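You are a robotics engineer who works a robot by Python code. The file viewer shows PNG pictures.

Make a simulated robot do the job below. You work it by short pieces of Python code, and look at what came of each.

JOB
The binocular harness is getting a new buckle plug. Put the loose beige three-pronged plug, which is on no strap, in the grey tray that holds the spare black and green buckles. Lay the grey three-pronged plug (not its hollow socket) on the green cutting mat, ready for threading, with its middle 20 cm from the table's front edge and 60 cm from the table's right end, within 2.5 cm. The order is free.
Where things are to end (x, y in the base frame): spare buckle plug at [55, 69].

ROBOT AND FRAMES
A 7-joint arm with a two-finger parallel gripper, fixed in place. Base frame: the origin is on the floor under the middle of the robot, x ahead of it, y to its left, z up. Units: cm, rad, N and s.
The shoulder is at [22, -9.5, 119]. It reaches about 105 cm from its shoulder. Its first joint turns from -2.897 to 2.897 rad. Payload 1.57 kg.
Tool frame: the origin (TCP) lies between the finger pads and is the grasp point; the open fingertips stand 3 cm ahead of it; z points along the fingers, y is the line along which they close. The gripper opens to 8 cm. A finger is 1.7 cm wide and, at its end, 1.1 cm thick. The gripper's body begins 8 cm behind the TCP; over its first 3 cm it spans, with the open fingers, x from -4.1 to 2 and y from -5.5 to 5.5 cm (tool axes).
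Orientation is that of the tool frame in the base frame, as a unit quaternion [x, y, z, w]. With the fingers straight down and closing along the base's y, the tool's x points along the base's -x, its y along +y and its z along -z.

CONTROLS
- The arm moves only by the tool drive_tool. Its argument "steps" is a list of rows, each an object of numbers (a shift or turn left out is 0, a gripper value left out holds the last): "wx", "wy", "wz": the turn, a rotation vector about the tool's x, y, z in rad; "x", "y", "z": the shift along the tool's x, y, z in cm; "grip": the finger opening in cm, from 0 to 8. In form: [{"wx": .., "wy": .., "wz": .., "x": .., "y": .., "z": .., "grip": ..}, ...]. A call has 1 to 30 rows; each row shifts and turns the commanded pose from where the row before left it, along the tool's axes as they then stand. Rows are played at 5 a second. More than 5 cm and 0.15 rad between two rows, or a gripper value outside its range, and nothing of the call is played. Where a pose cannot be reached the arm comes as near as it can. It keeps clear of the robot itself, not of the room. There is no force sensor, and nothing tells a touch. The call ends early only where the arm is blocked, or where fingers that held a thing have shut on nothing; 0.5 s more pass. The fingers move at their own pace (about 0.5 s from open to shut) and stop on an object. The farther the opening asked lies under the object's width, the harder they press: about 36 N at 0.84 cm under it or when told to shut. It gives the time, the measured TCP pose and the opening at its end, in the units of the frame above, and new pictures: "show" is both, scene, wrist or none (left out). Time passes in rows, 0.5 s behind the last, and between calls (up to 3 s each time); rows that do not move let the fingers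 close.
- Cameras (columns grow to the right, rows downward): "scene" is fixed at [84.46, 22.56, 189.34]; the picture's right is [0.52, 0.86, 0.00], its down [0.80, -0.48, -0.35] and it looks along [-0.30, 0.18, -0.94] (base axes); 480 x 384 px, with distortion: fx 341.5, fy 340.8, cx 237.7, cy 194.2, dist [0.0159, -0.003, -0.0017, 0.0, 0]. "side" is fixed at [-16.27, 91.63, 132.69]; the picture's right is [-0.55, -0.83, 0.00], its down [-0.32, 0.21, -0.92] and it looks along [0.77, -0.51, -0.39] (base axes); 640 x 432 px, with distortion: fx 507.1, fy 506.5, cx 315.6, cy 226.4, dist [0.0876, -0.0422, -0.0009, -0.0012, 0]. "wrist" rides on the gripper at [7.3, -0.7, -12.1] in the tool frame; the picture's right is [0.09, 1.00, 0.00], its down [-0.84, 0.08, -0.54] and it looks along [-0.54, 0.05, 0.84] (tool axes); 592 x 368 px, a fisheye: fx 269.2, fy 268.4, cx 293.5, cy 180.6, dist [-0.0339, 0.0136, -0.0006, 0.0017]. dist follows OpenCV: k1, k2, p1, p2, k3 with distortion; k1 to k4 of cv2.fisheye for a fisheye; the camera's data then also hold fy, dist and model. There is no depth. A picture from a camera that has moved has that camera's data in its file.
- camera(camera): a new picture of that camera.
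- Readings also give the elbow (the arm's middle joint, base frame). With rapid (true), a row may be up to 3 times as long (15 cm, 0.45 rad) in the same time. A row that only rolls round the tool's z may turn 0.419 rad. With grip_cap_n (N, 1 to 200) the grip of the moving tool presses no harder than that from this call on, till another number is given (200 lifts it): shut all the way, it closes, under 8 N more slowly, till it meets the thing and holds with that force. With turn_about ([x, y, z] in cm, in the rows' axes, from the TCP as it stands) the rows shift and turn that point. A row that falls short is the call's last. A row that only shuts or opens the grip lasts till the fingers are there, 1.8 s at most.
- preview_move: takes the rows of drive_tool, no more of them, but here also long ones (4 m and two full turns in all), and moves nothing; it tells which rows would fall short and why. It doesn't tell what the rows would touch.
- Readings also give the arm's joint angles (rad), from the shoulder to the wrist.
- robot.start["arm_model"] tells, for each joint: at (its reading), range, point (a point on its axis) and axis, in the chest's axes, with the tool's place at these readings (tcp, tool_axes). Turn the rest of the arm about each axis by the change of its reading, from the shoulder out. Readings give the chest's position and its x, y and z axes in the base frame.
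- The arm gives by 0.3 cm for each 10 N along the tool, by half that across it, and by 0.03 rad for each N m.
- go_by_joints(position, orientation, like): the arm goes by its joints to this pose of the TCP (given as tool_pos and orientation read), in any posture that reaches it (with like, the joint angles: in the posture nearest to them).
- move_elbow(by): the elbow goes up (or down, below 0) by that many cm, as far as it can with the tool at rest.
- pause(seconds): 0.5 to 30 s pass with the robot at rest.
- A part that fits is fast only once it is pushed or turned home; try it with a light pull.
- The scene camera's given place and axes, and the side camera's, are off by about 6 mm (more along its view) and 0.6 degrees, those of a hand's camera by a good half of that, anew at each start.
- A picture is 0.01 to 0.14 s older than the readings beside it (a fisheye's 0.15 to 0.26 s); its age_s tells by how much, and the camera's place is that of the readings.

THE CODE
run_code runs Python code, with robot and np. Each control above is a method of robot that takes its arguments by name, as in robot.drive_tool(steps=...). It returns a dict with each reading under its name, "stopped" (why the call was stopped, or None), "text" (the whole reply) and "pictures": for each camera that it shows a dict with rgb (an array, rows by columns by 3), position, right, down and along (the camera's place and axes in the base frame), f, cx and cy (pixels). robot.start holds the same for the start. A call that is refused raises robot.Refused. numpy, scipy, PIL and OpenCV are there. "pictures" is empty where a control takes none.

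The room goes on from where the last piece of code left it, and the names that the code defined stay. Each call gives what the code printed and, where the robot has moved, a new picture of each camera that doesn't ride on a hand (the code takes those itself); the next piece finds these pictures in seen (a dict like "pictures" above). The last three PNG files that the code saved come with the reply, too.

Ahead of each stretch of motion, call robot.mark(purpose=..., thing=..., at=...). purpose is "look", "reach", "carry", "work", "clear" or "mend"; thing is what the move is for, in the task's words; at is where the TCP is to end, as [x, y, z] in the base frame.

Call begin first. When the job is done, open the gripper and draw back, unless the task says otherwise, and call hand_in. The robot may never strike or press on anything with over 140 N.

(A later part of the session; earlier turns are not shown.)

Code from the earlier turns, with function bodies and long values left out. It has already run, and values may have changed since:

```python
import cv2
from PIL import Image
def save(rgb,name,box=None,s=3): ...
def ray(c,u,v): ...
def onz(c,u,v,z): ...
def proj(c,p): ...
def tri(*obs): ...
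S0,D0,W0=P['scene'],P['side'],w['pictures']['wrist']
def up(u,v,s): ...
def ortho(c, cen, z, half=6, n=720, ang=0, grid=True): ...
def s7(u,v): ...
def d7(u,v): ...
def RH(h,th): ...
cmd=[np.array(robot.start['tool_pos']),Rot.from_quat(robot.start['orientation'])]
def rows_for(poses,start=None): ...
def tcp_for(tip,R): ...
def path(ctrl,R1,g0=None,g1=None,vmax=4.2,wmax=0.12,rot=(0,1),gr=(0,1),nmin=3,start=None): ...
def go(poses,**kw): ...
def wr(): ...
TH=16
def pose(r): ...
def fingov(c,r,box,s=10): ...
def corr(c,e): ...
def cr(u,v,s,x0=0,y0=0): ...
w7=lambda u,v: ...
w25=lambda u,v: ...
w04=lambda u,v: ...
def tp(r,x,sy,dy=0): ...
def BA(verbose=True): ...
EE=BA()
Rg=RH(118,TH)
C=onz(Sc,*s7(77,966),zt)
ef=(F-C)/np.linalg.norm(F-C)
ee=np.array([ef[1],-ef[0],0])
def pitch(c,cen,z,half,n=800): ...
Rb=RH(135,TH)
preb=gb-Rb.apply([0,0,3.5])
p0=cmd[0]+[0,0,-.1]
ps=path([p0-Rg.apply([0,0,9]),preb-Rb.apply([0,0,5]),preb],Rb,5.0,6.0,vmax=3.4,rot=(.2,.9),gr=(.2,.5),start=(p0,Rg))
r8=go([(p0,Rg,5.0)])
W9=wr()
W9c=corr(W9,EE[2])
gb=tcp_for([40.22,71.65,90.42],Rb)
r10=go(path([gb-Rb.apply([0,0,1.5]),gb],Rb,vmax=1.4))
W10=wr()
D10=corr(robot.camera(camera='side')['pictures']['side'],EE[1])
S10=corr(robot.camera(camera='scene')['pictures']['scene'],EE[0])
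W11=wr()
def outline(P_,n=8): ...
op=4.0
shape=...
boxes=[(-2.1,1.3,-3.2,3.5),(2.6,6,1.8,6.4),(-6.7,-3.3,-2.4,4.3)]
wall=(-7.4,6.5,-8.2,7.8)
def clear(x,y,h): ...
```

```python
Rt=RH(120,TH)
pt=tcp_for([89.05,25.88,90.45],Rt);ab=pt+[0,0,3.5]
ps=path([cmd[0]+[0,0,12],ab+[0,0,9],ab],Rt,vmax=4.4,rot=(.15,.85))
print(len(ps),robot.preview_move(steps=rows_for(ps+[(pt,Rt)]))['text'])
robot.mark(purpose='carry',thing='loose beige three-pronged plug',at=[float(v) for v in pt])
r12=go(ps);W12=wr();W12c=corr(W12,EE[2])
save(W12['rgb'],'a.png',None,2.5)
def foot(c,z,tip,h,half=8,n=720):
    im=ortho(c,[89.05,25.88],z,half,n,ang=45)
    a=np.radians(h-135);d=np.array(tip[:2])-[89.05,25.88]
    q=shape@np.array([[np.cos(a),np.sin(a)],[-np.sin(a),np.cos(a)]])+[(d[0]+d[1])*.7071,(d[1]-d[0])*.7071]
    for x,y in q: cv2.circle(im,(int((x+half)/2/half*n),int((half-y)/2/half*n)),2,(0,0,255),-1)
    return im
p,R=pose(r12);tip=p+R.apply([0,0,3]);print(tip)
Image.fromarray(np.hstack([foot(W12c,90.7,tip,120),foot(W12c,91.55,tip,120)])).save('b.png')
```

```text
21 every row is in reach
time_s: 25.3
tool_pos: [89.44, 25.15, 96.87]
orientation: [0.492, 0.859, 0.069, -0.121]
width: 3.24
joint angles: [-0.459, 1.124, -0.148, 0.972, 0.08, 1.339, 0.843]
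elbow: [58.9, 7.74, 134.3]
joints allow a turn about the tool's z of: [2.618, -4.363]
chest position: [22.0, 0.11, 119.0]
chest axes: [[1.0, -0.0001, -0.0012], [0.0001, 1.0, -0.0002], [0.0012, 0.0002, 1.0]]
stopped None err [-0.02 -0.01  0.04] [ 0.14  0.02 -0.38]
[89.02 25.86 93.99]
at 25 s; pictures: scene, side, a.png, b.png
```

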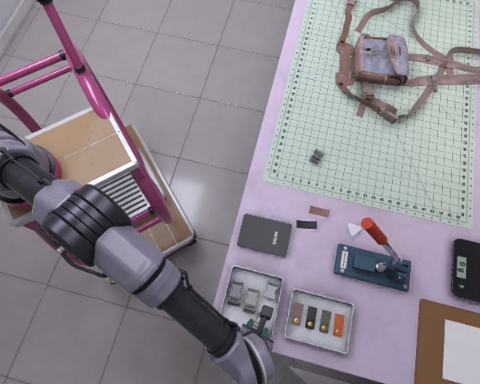

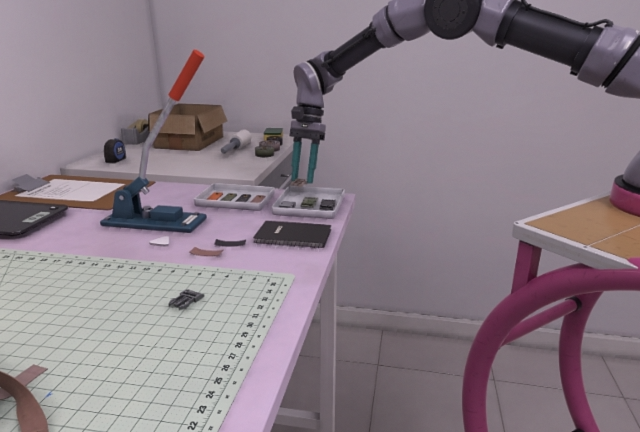

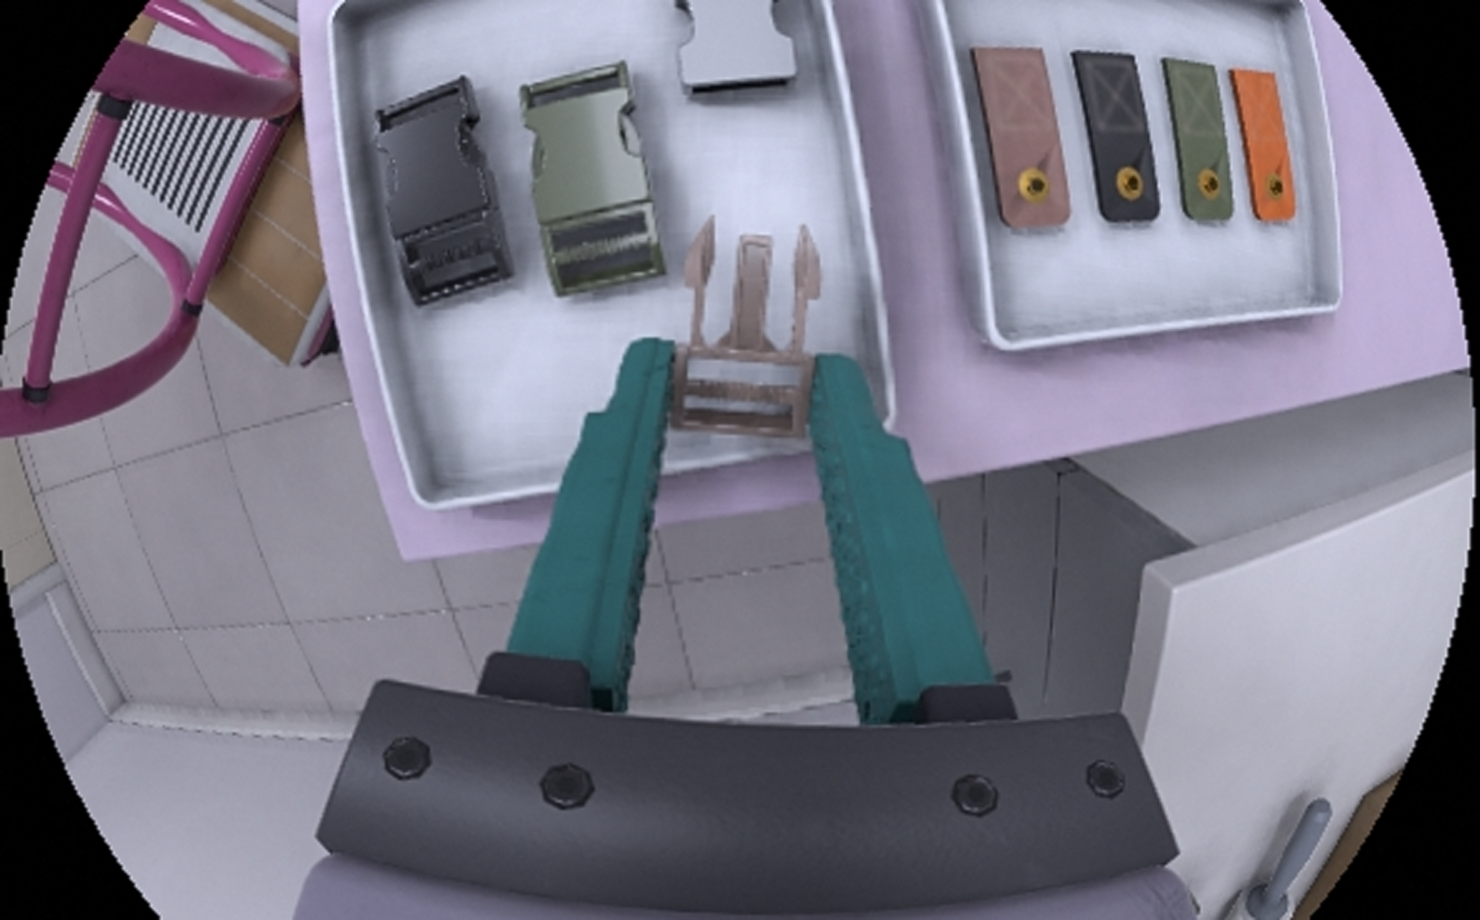

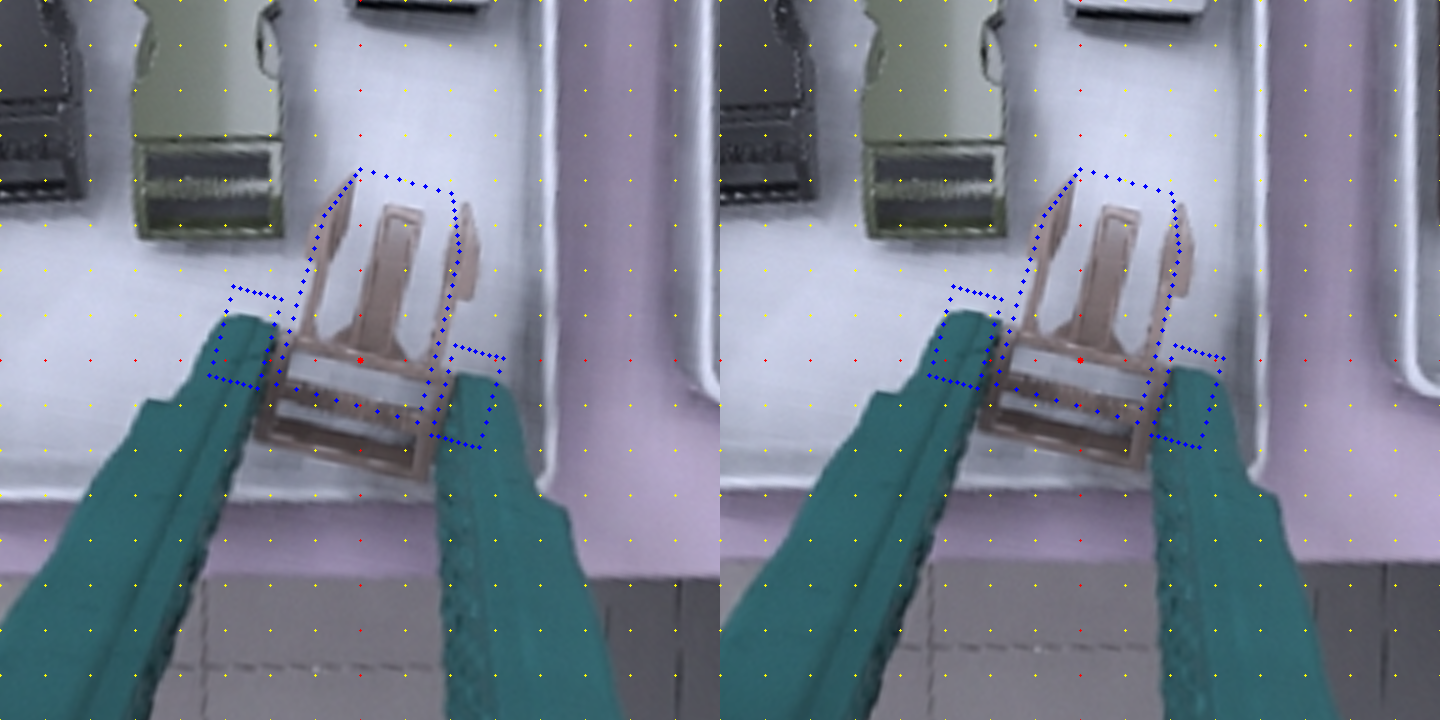

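```python
pt=np.array([cmd[0][0]+.03,cmd[0][1]+.12,93.13])
robot.mark(purpose='carry',thing='loose beige three-pronged plug',at=[float(v) for v in pt])
r13=go(path([pt],Rt,vmax=1.2));W13=wr();W13c=corr(W13,EE[2])
save(W13['rgb'],'a.png',None,2.5)
p,R=pose(r13);tip=p+R.apply([0,0,3]);print(tip)
Image.fromarray(ortho(W13c,[87,26],90.7,7,1050,ang=45)).save('b.png')
save(robot.camera(camera='side')['pictures']['side']['rgb'],'c.png',(262,165,357,225),12)
```

```text
time_s: 26.6
tool_pos: [89.42, 25.36, 93.38]
orientation: [0.496, 0.857, 0.071, -0.121]
width: 3.24
joint angles: [-0.456, 1.169, -0.141, 0.969, 0.108, 1.281, 0.855]
elbow: [59.75, 8.29, 132.13]
joints allow a turn about the tool's z of: [2.618, -4.363]
chest position: [21.98, 0.09, 119.0]
chest axes: [[1.0, 0.0, -0.001], [0.0, 1.0, 0.0], [0.001, 0.0, 1.0]]
stopped None err [-0.07  0.08  0.25] [-0.13  0.13  0.1 ]
[89.01 26.09 90.5 ]
at 27 s; pictures: scene, side, a.png, b.png, c.png
```

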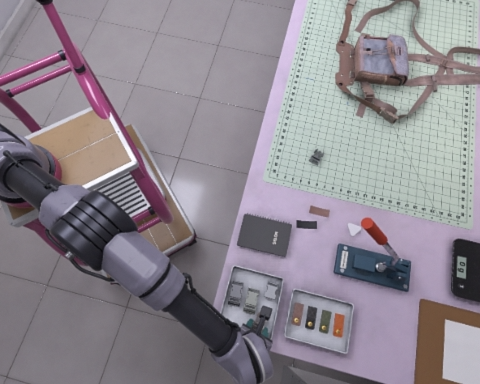

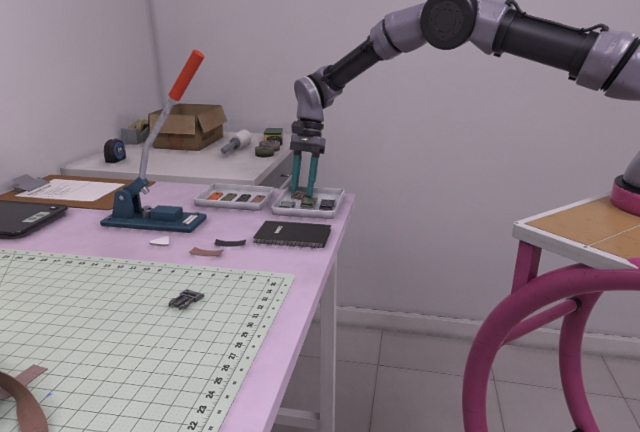

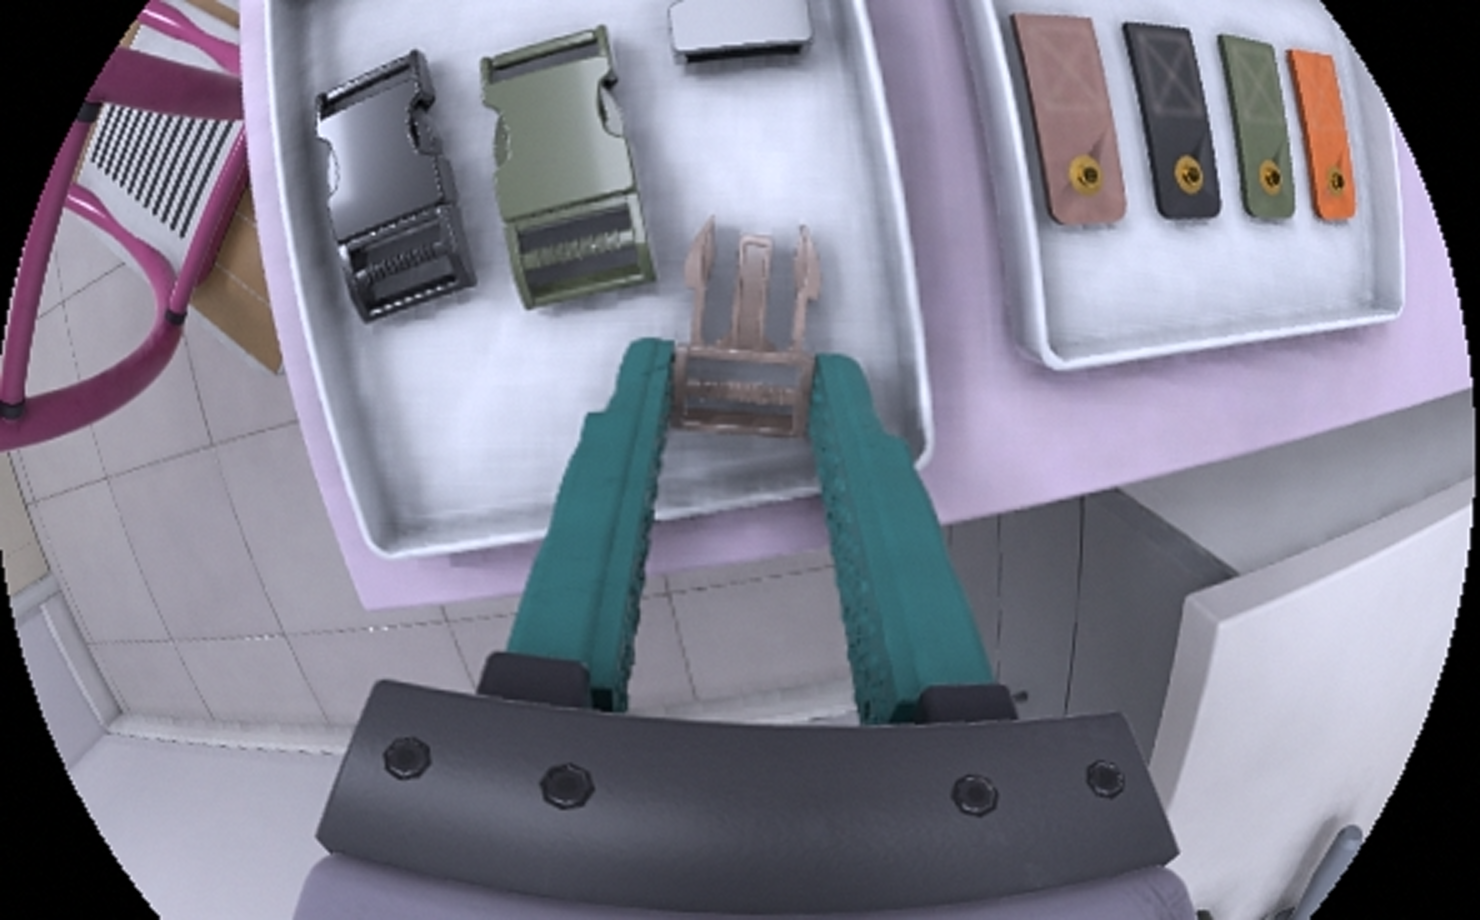

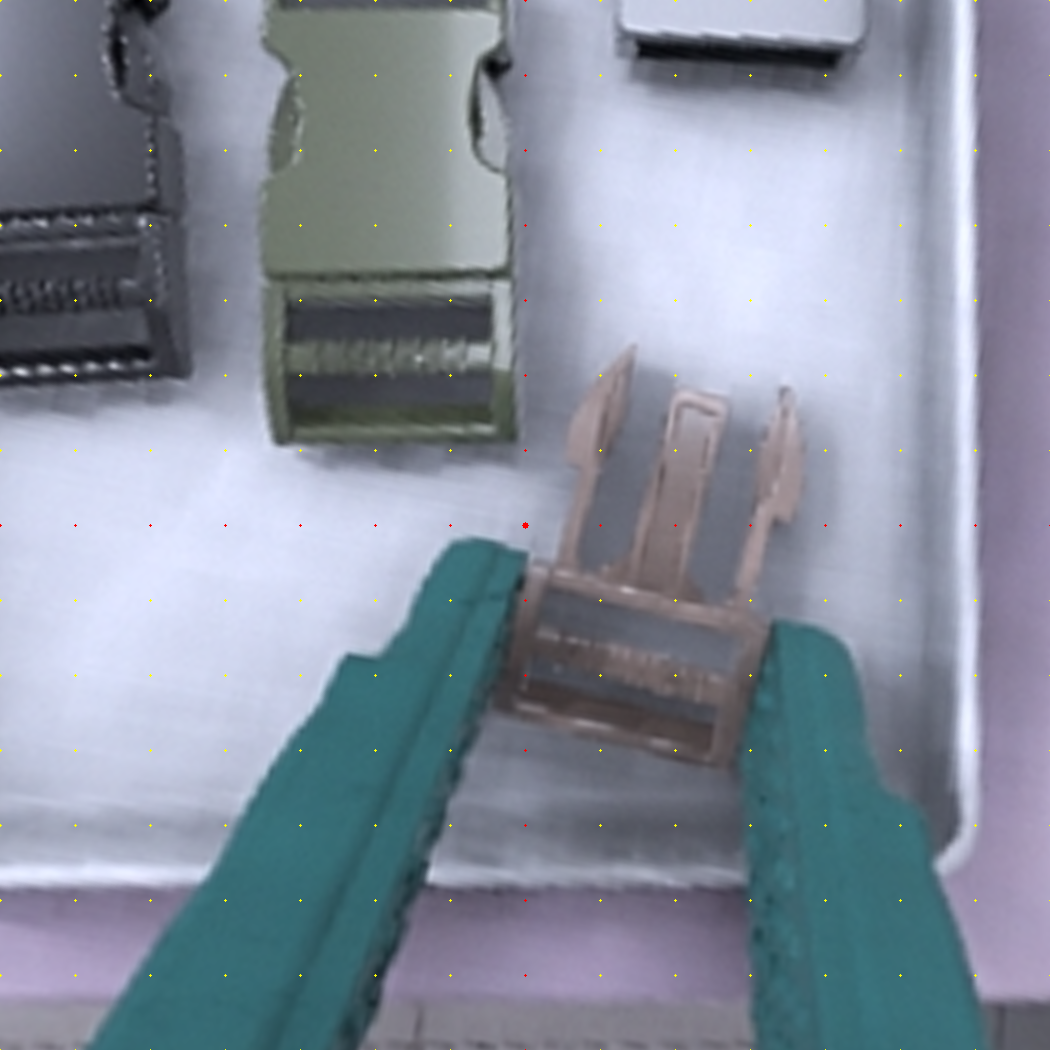

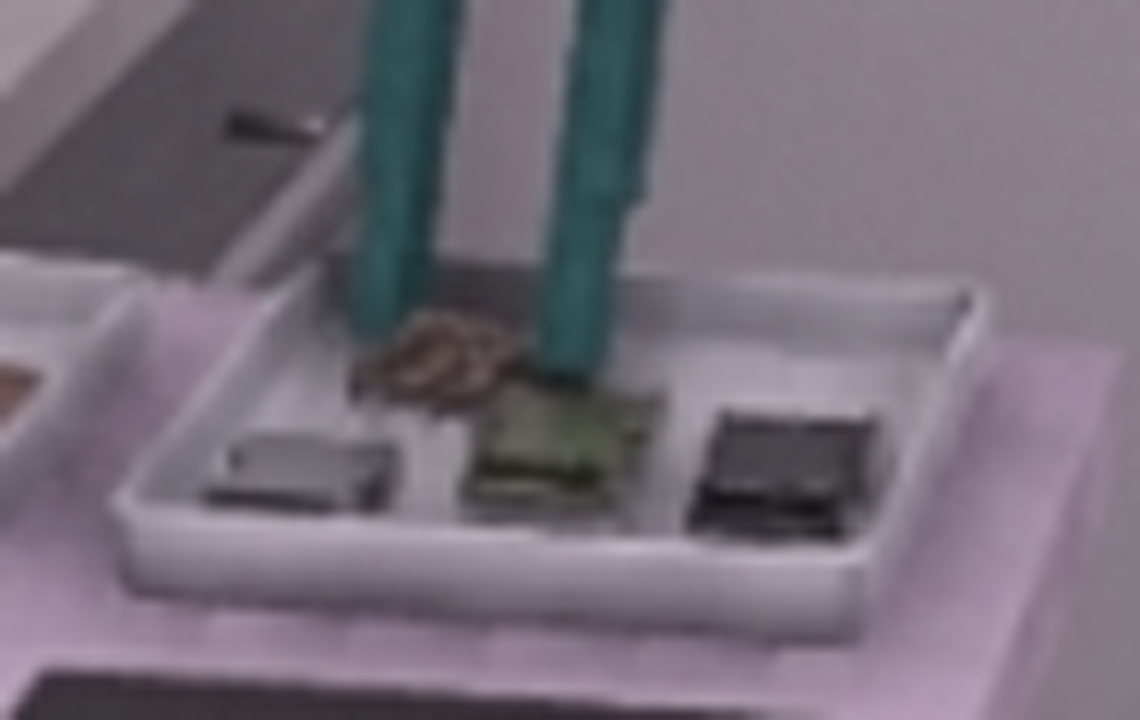

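```python
end=cmd[0]+[-7,-7,15]
robot.mark(purpose='clear',thing='loose beige three-pronged plug',at=[float(v) for v in end])
ps=[(cmd[0].copy(),Rt,4.2)]+path([cmd[0]+[0,0,7],cmd[0]+[0,0,13],end],Rt,4.2,8.,vmax=3.5,gr=(.3,.8))
r14=go(ps);W14=wr();W14c=corr(W14,EE[2])
Sf=robot.camera(camera='scene')['pictures']['scene'];Df=robot.camera(camera='side')['pictures']['side']
Sfc,Dfc=corr(Sf,EE[0]),corr(Df,EE[1])
save(W14['rgb'],'a.png',None,2.5)
T=C+60*ef+20*ee
Image.fromarray(np.hstack([ortho(c,T,90.8,5,600,ang=45) for c in (Sfc,Dfc)])).save('b.png')
save(np.hstack([S0['rgb'][:,190:],Sf['rgb'][:,190:]]),'c.png',None,2.7)
```

```text
time_s: 29.8
tool_pos: [82.59, 18.54, 108.07]
orientation: [0.493, 0.859, 0.071, -0.12]
width: 7.97
joint angles: [-0.456, 0.77, -0.187, 1.389, 0.099, 1.29, 0.766]
elbow: [52.2, 4.0, 147.31]
joints allow a turn about the tool's z of: [3.491, -4.363]
chest position: [21.99, 0.09, 119.0]
chest axes: [[1.0, -0.0001, -0.0011], [0.0001, 1.0, 0.0], [0.0011, 0.0, 1.0]]
stopped None err [ 0.1   0.26 -0.06] [-0.13  0.03 -0.31]
at 30 s; pictures: scene, side, a.png, b.png, c.png
```

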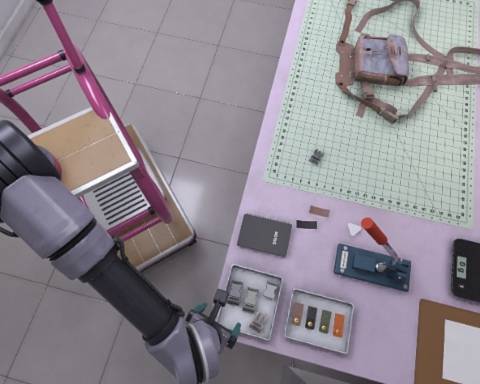

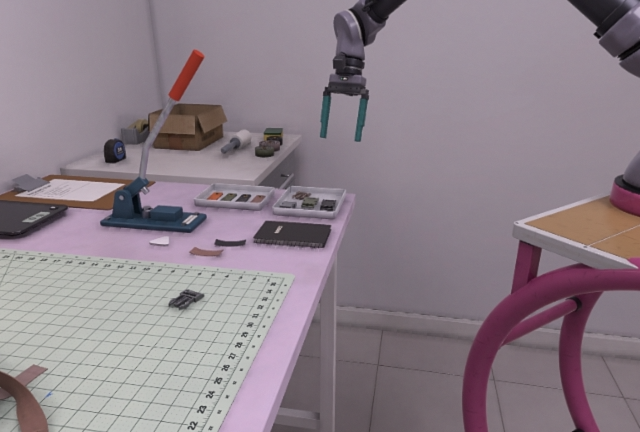

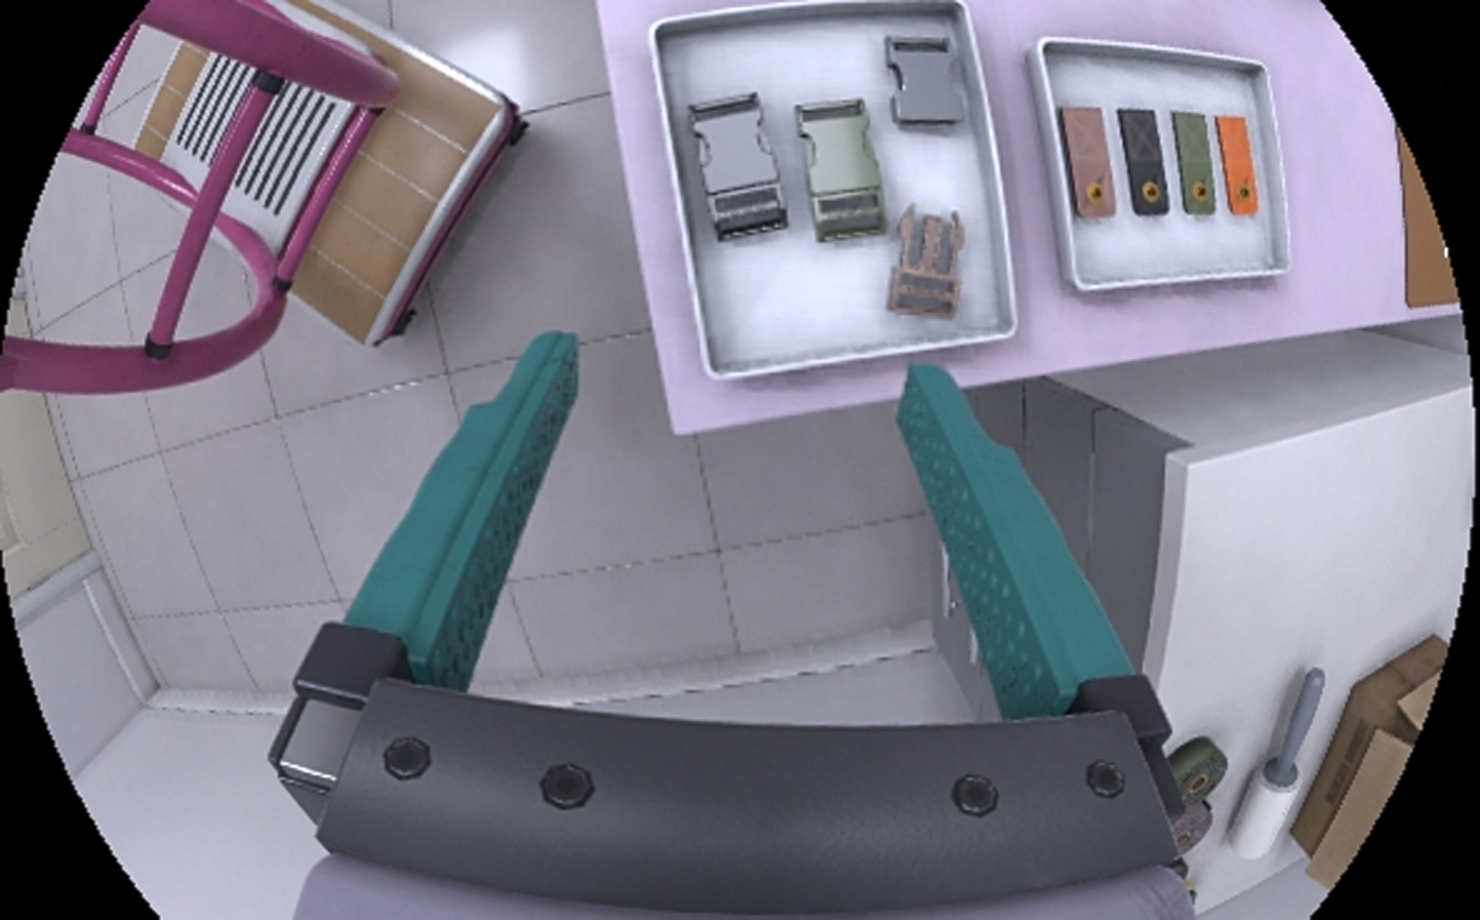

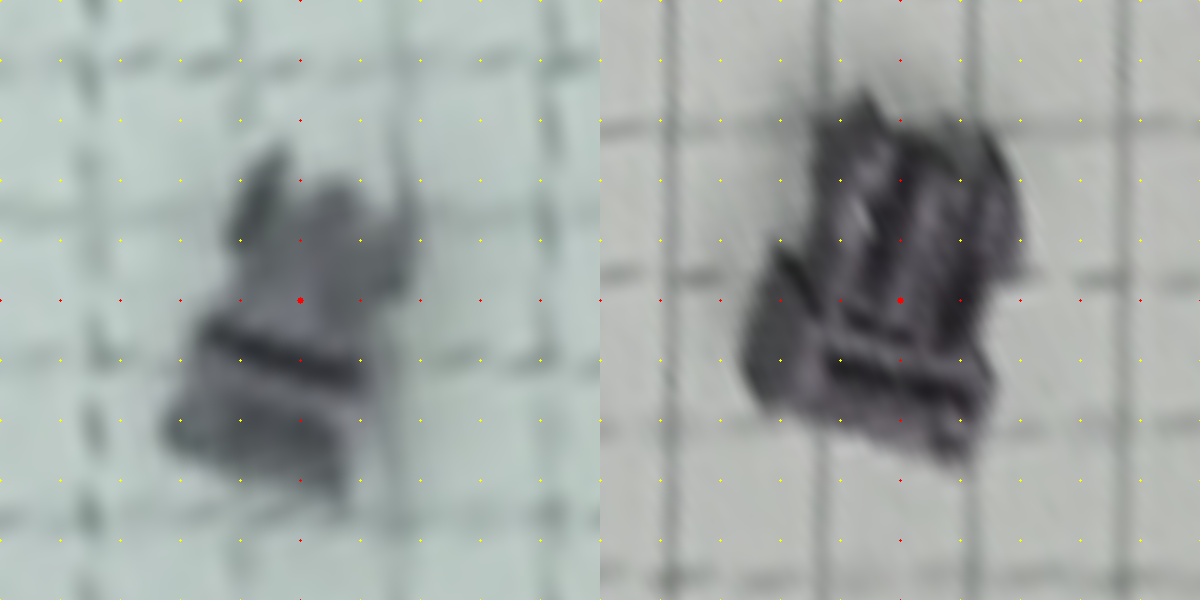

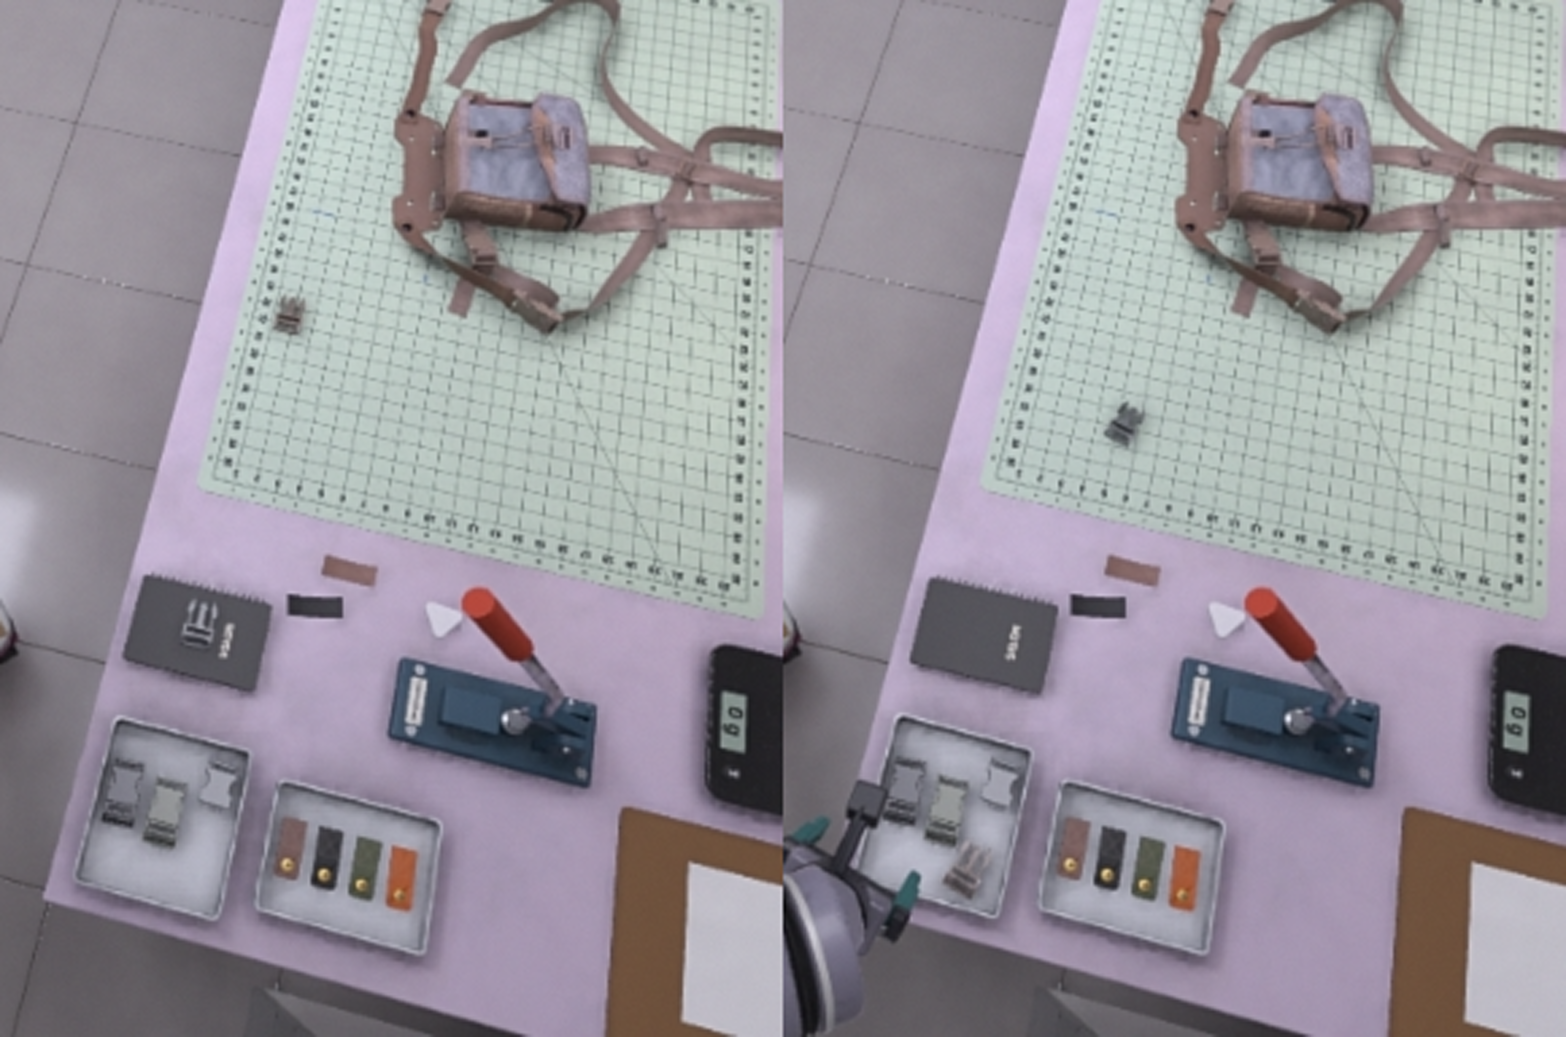

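Request:
hand_in()

```text
Handed in.
```

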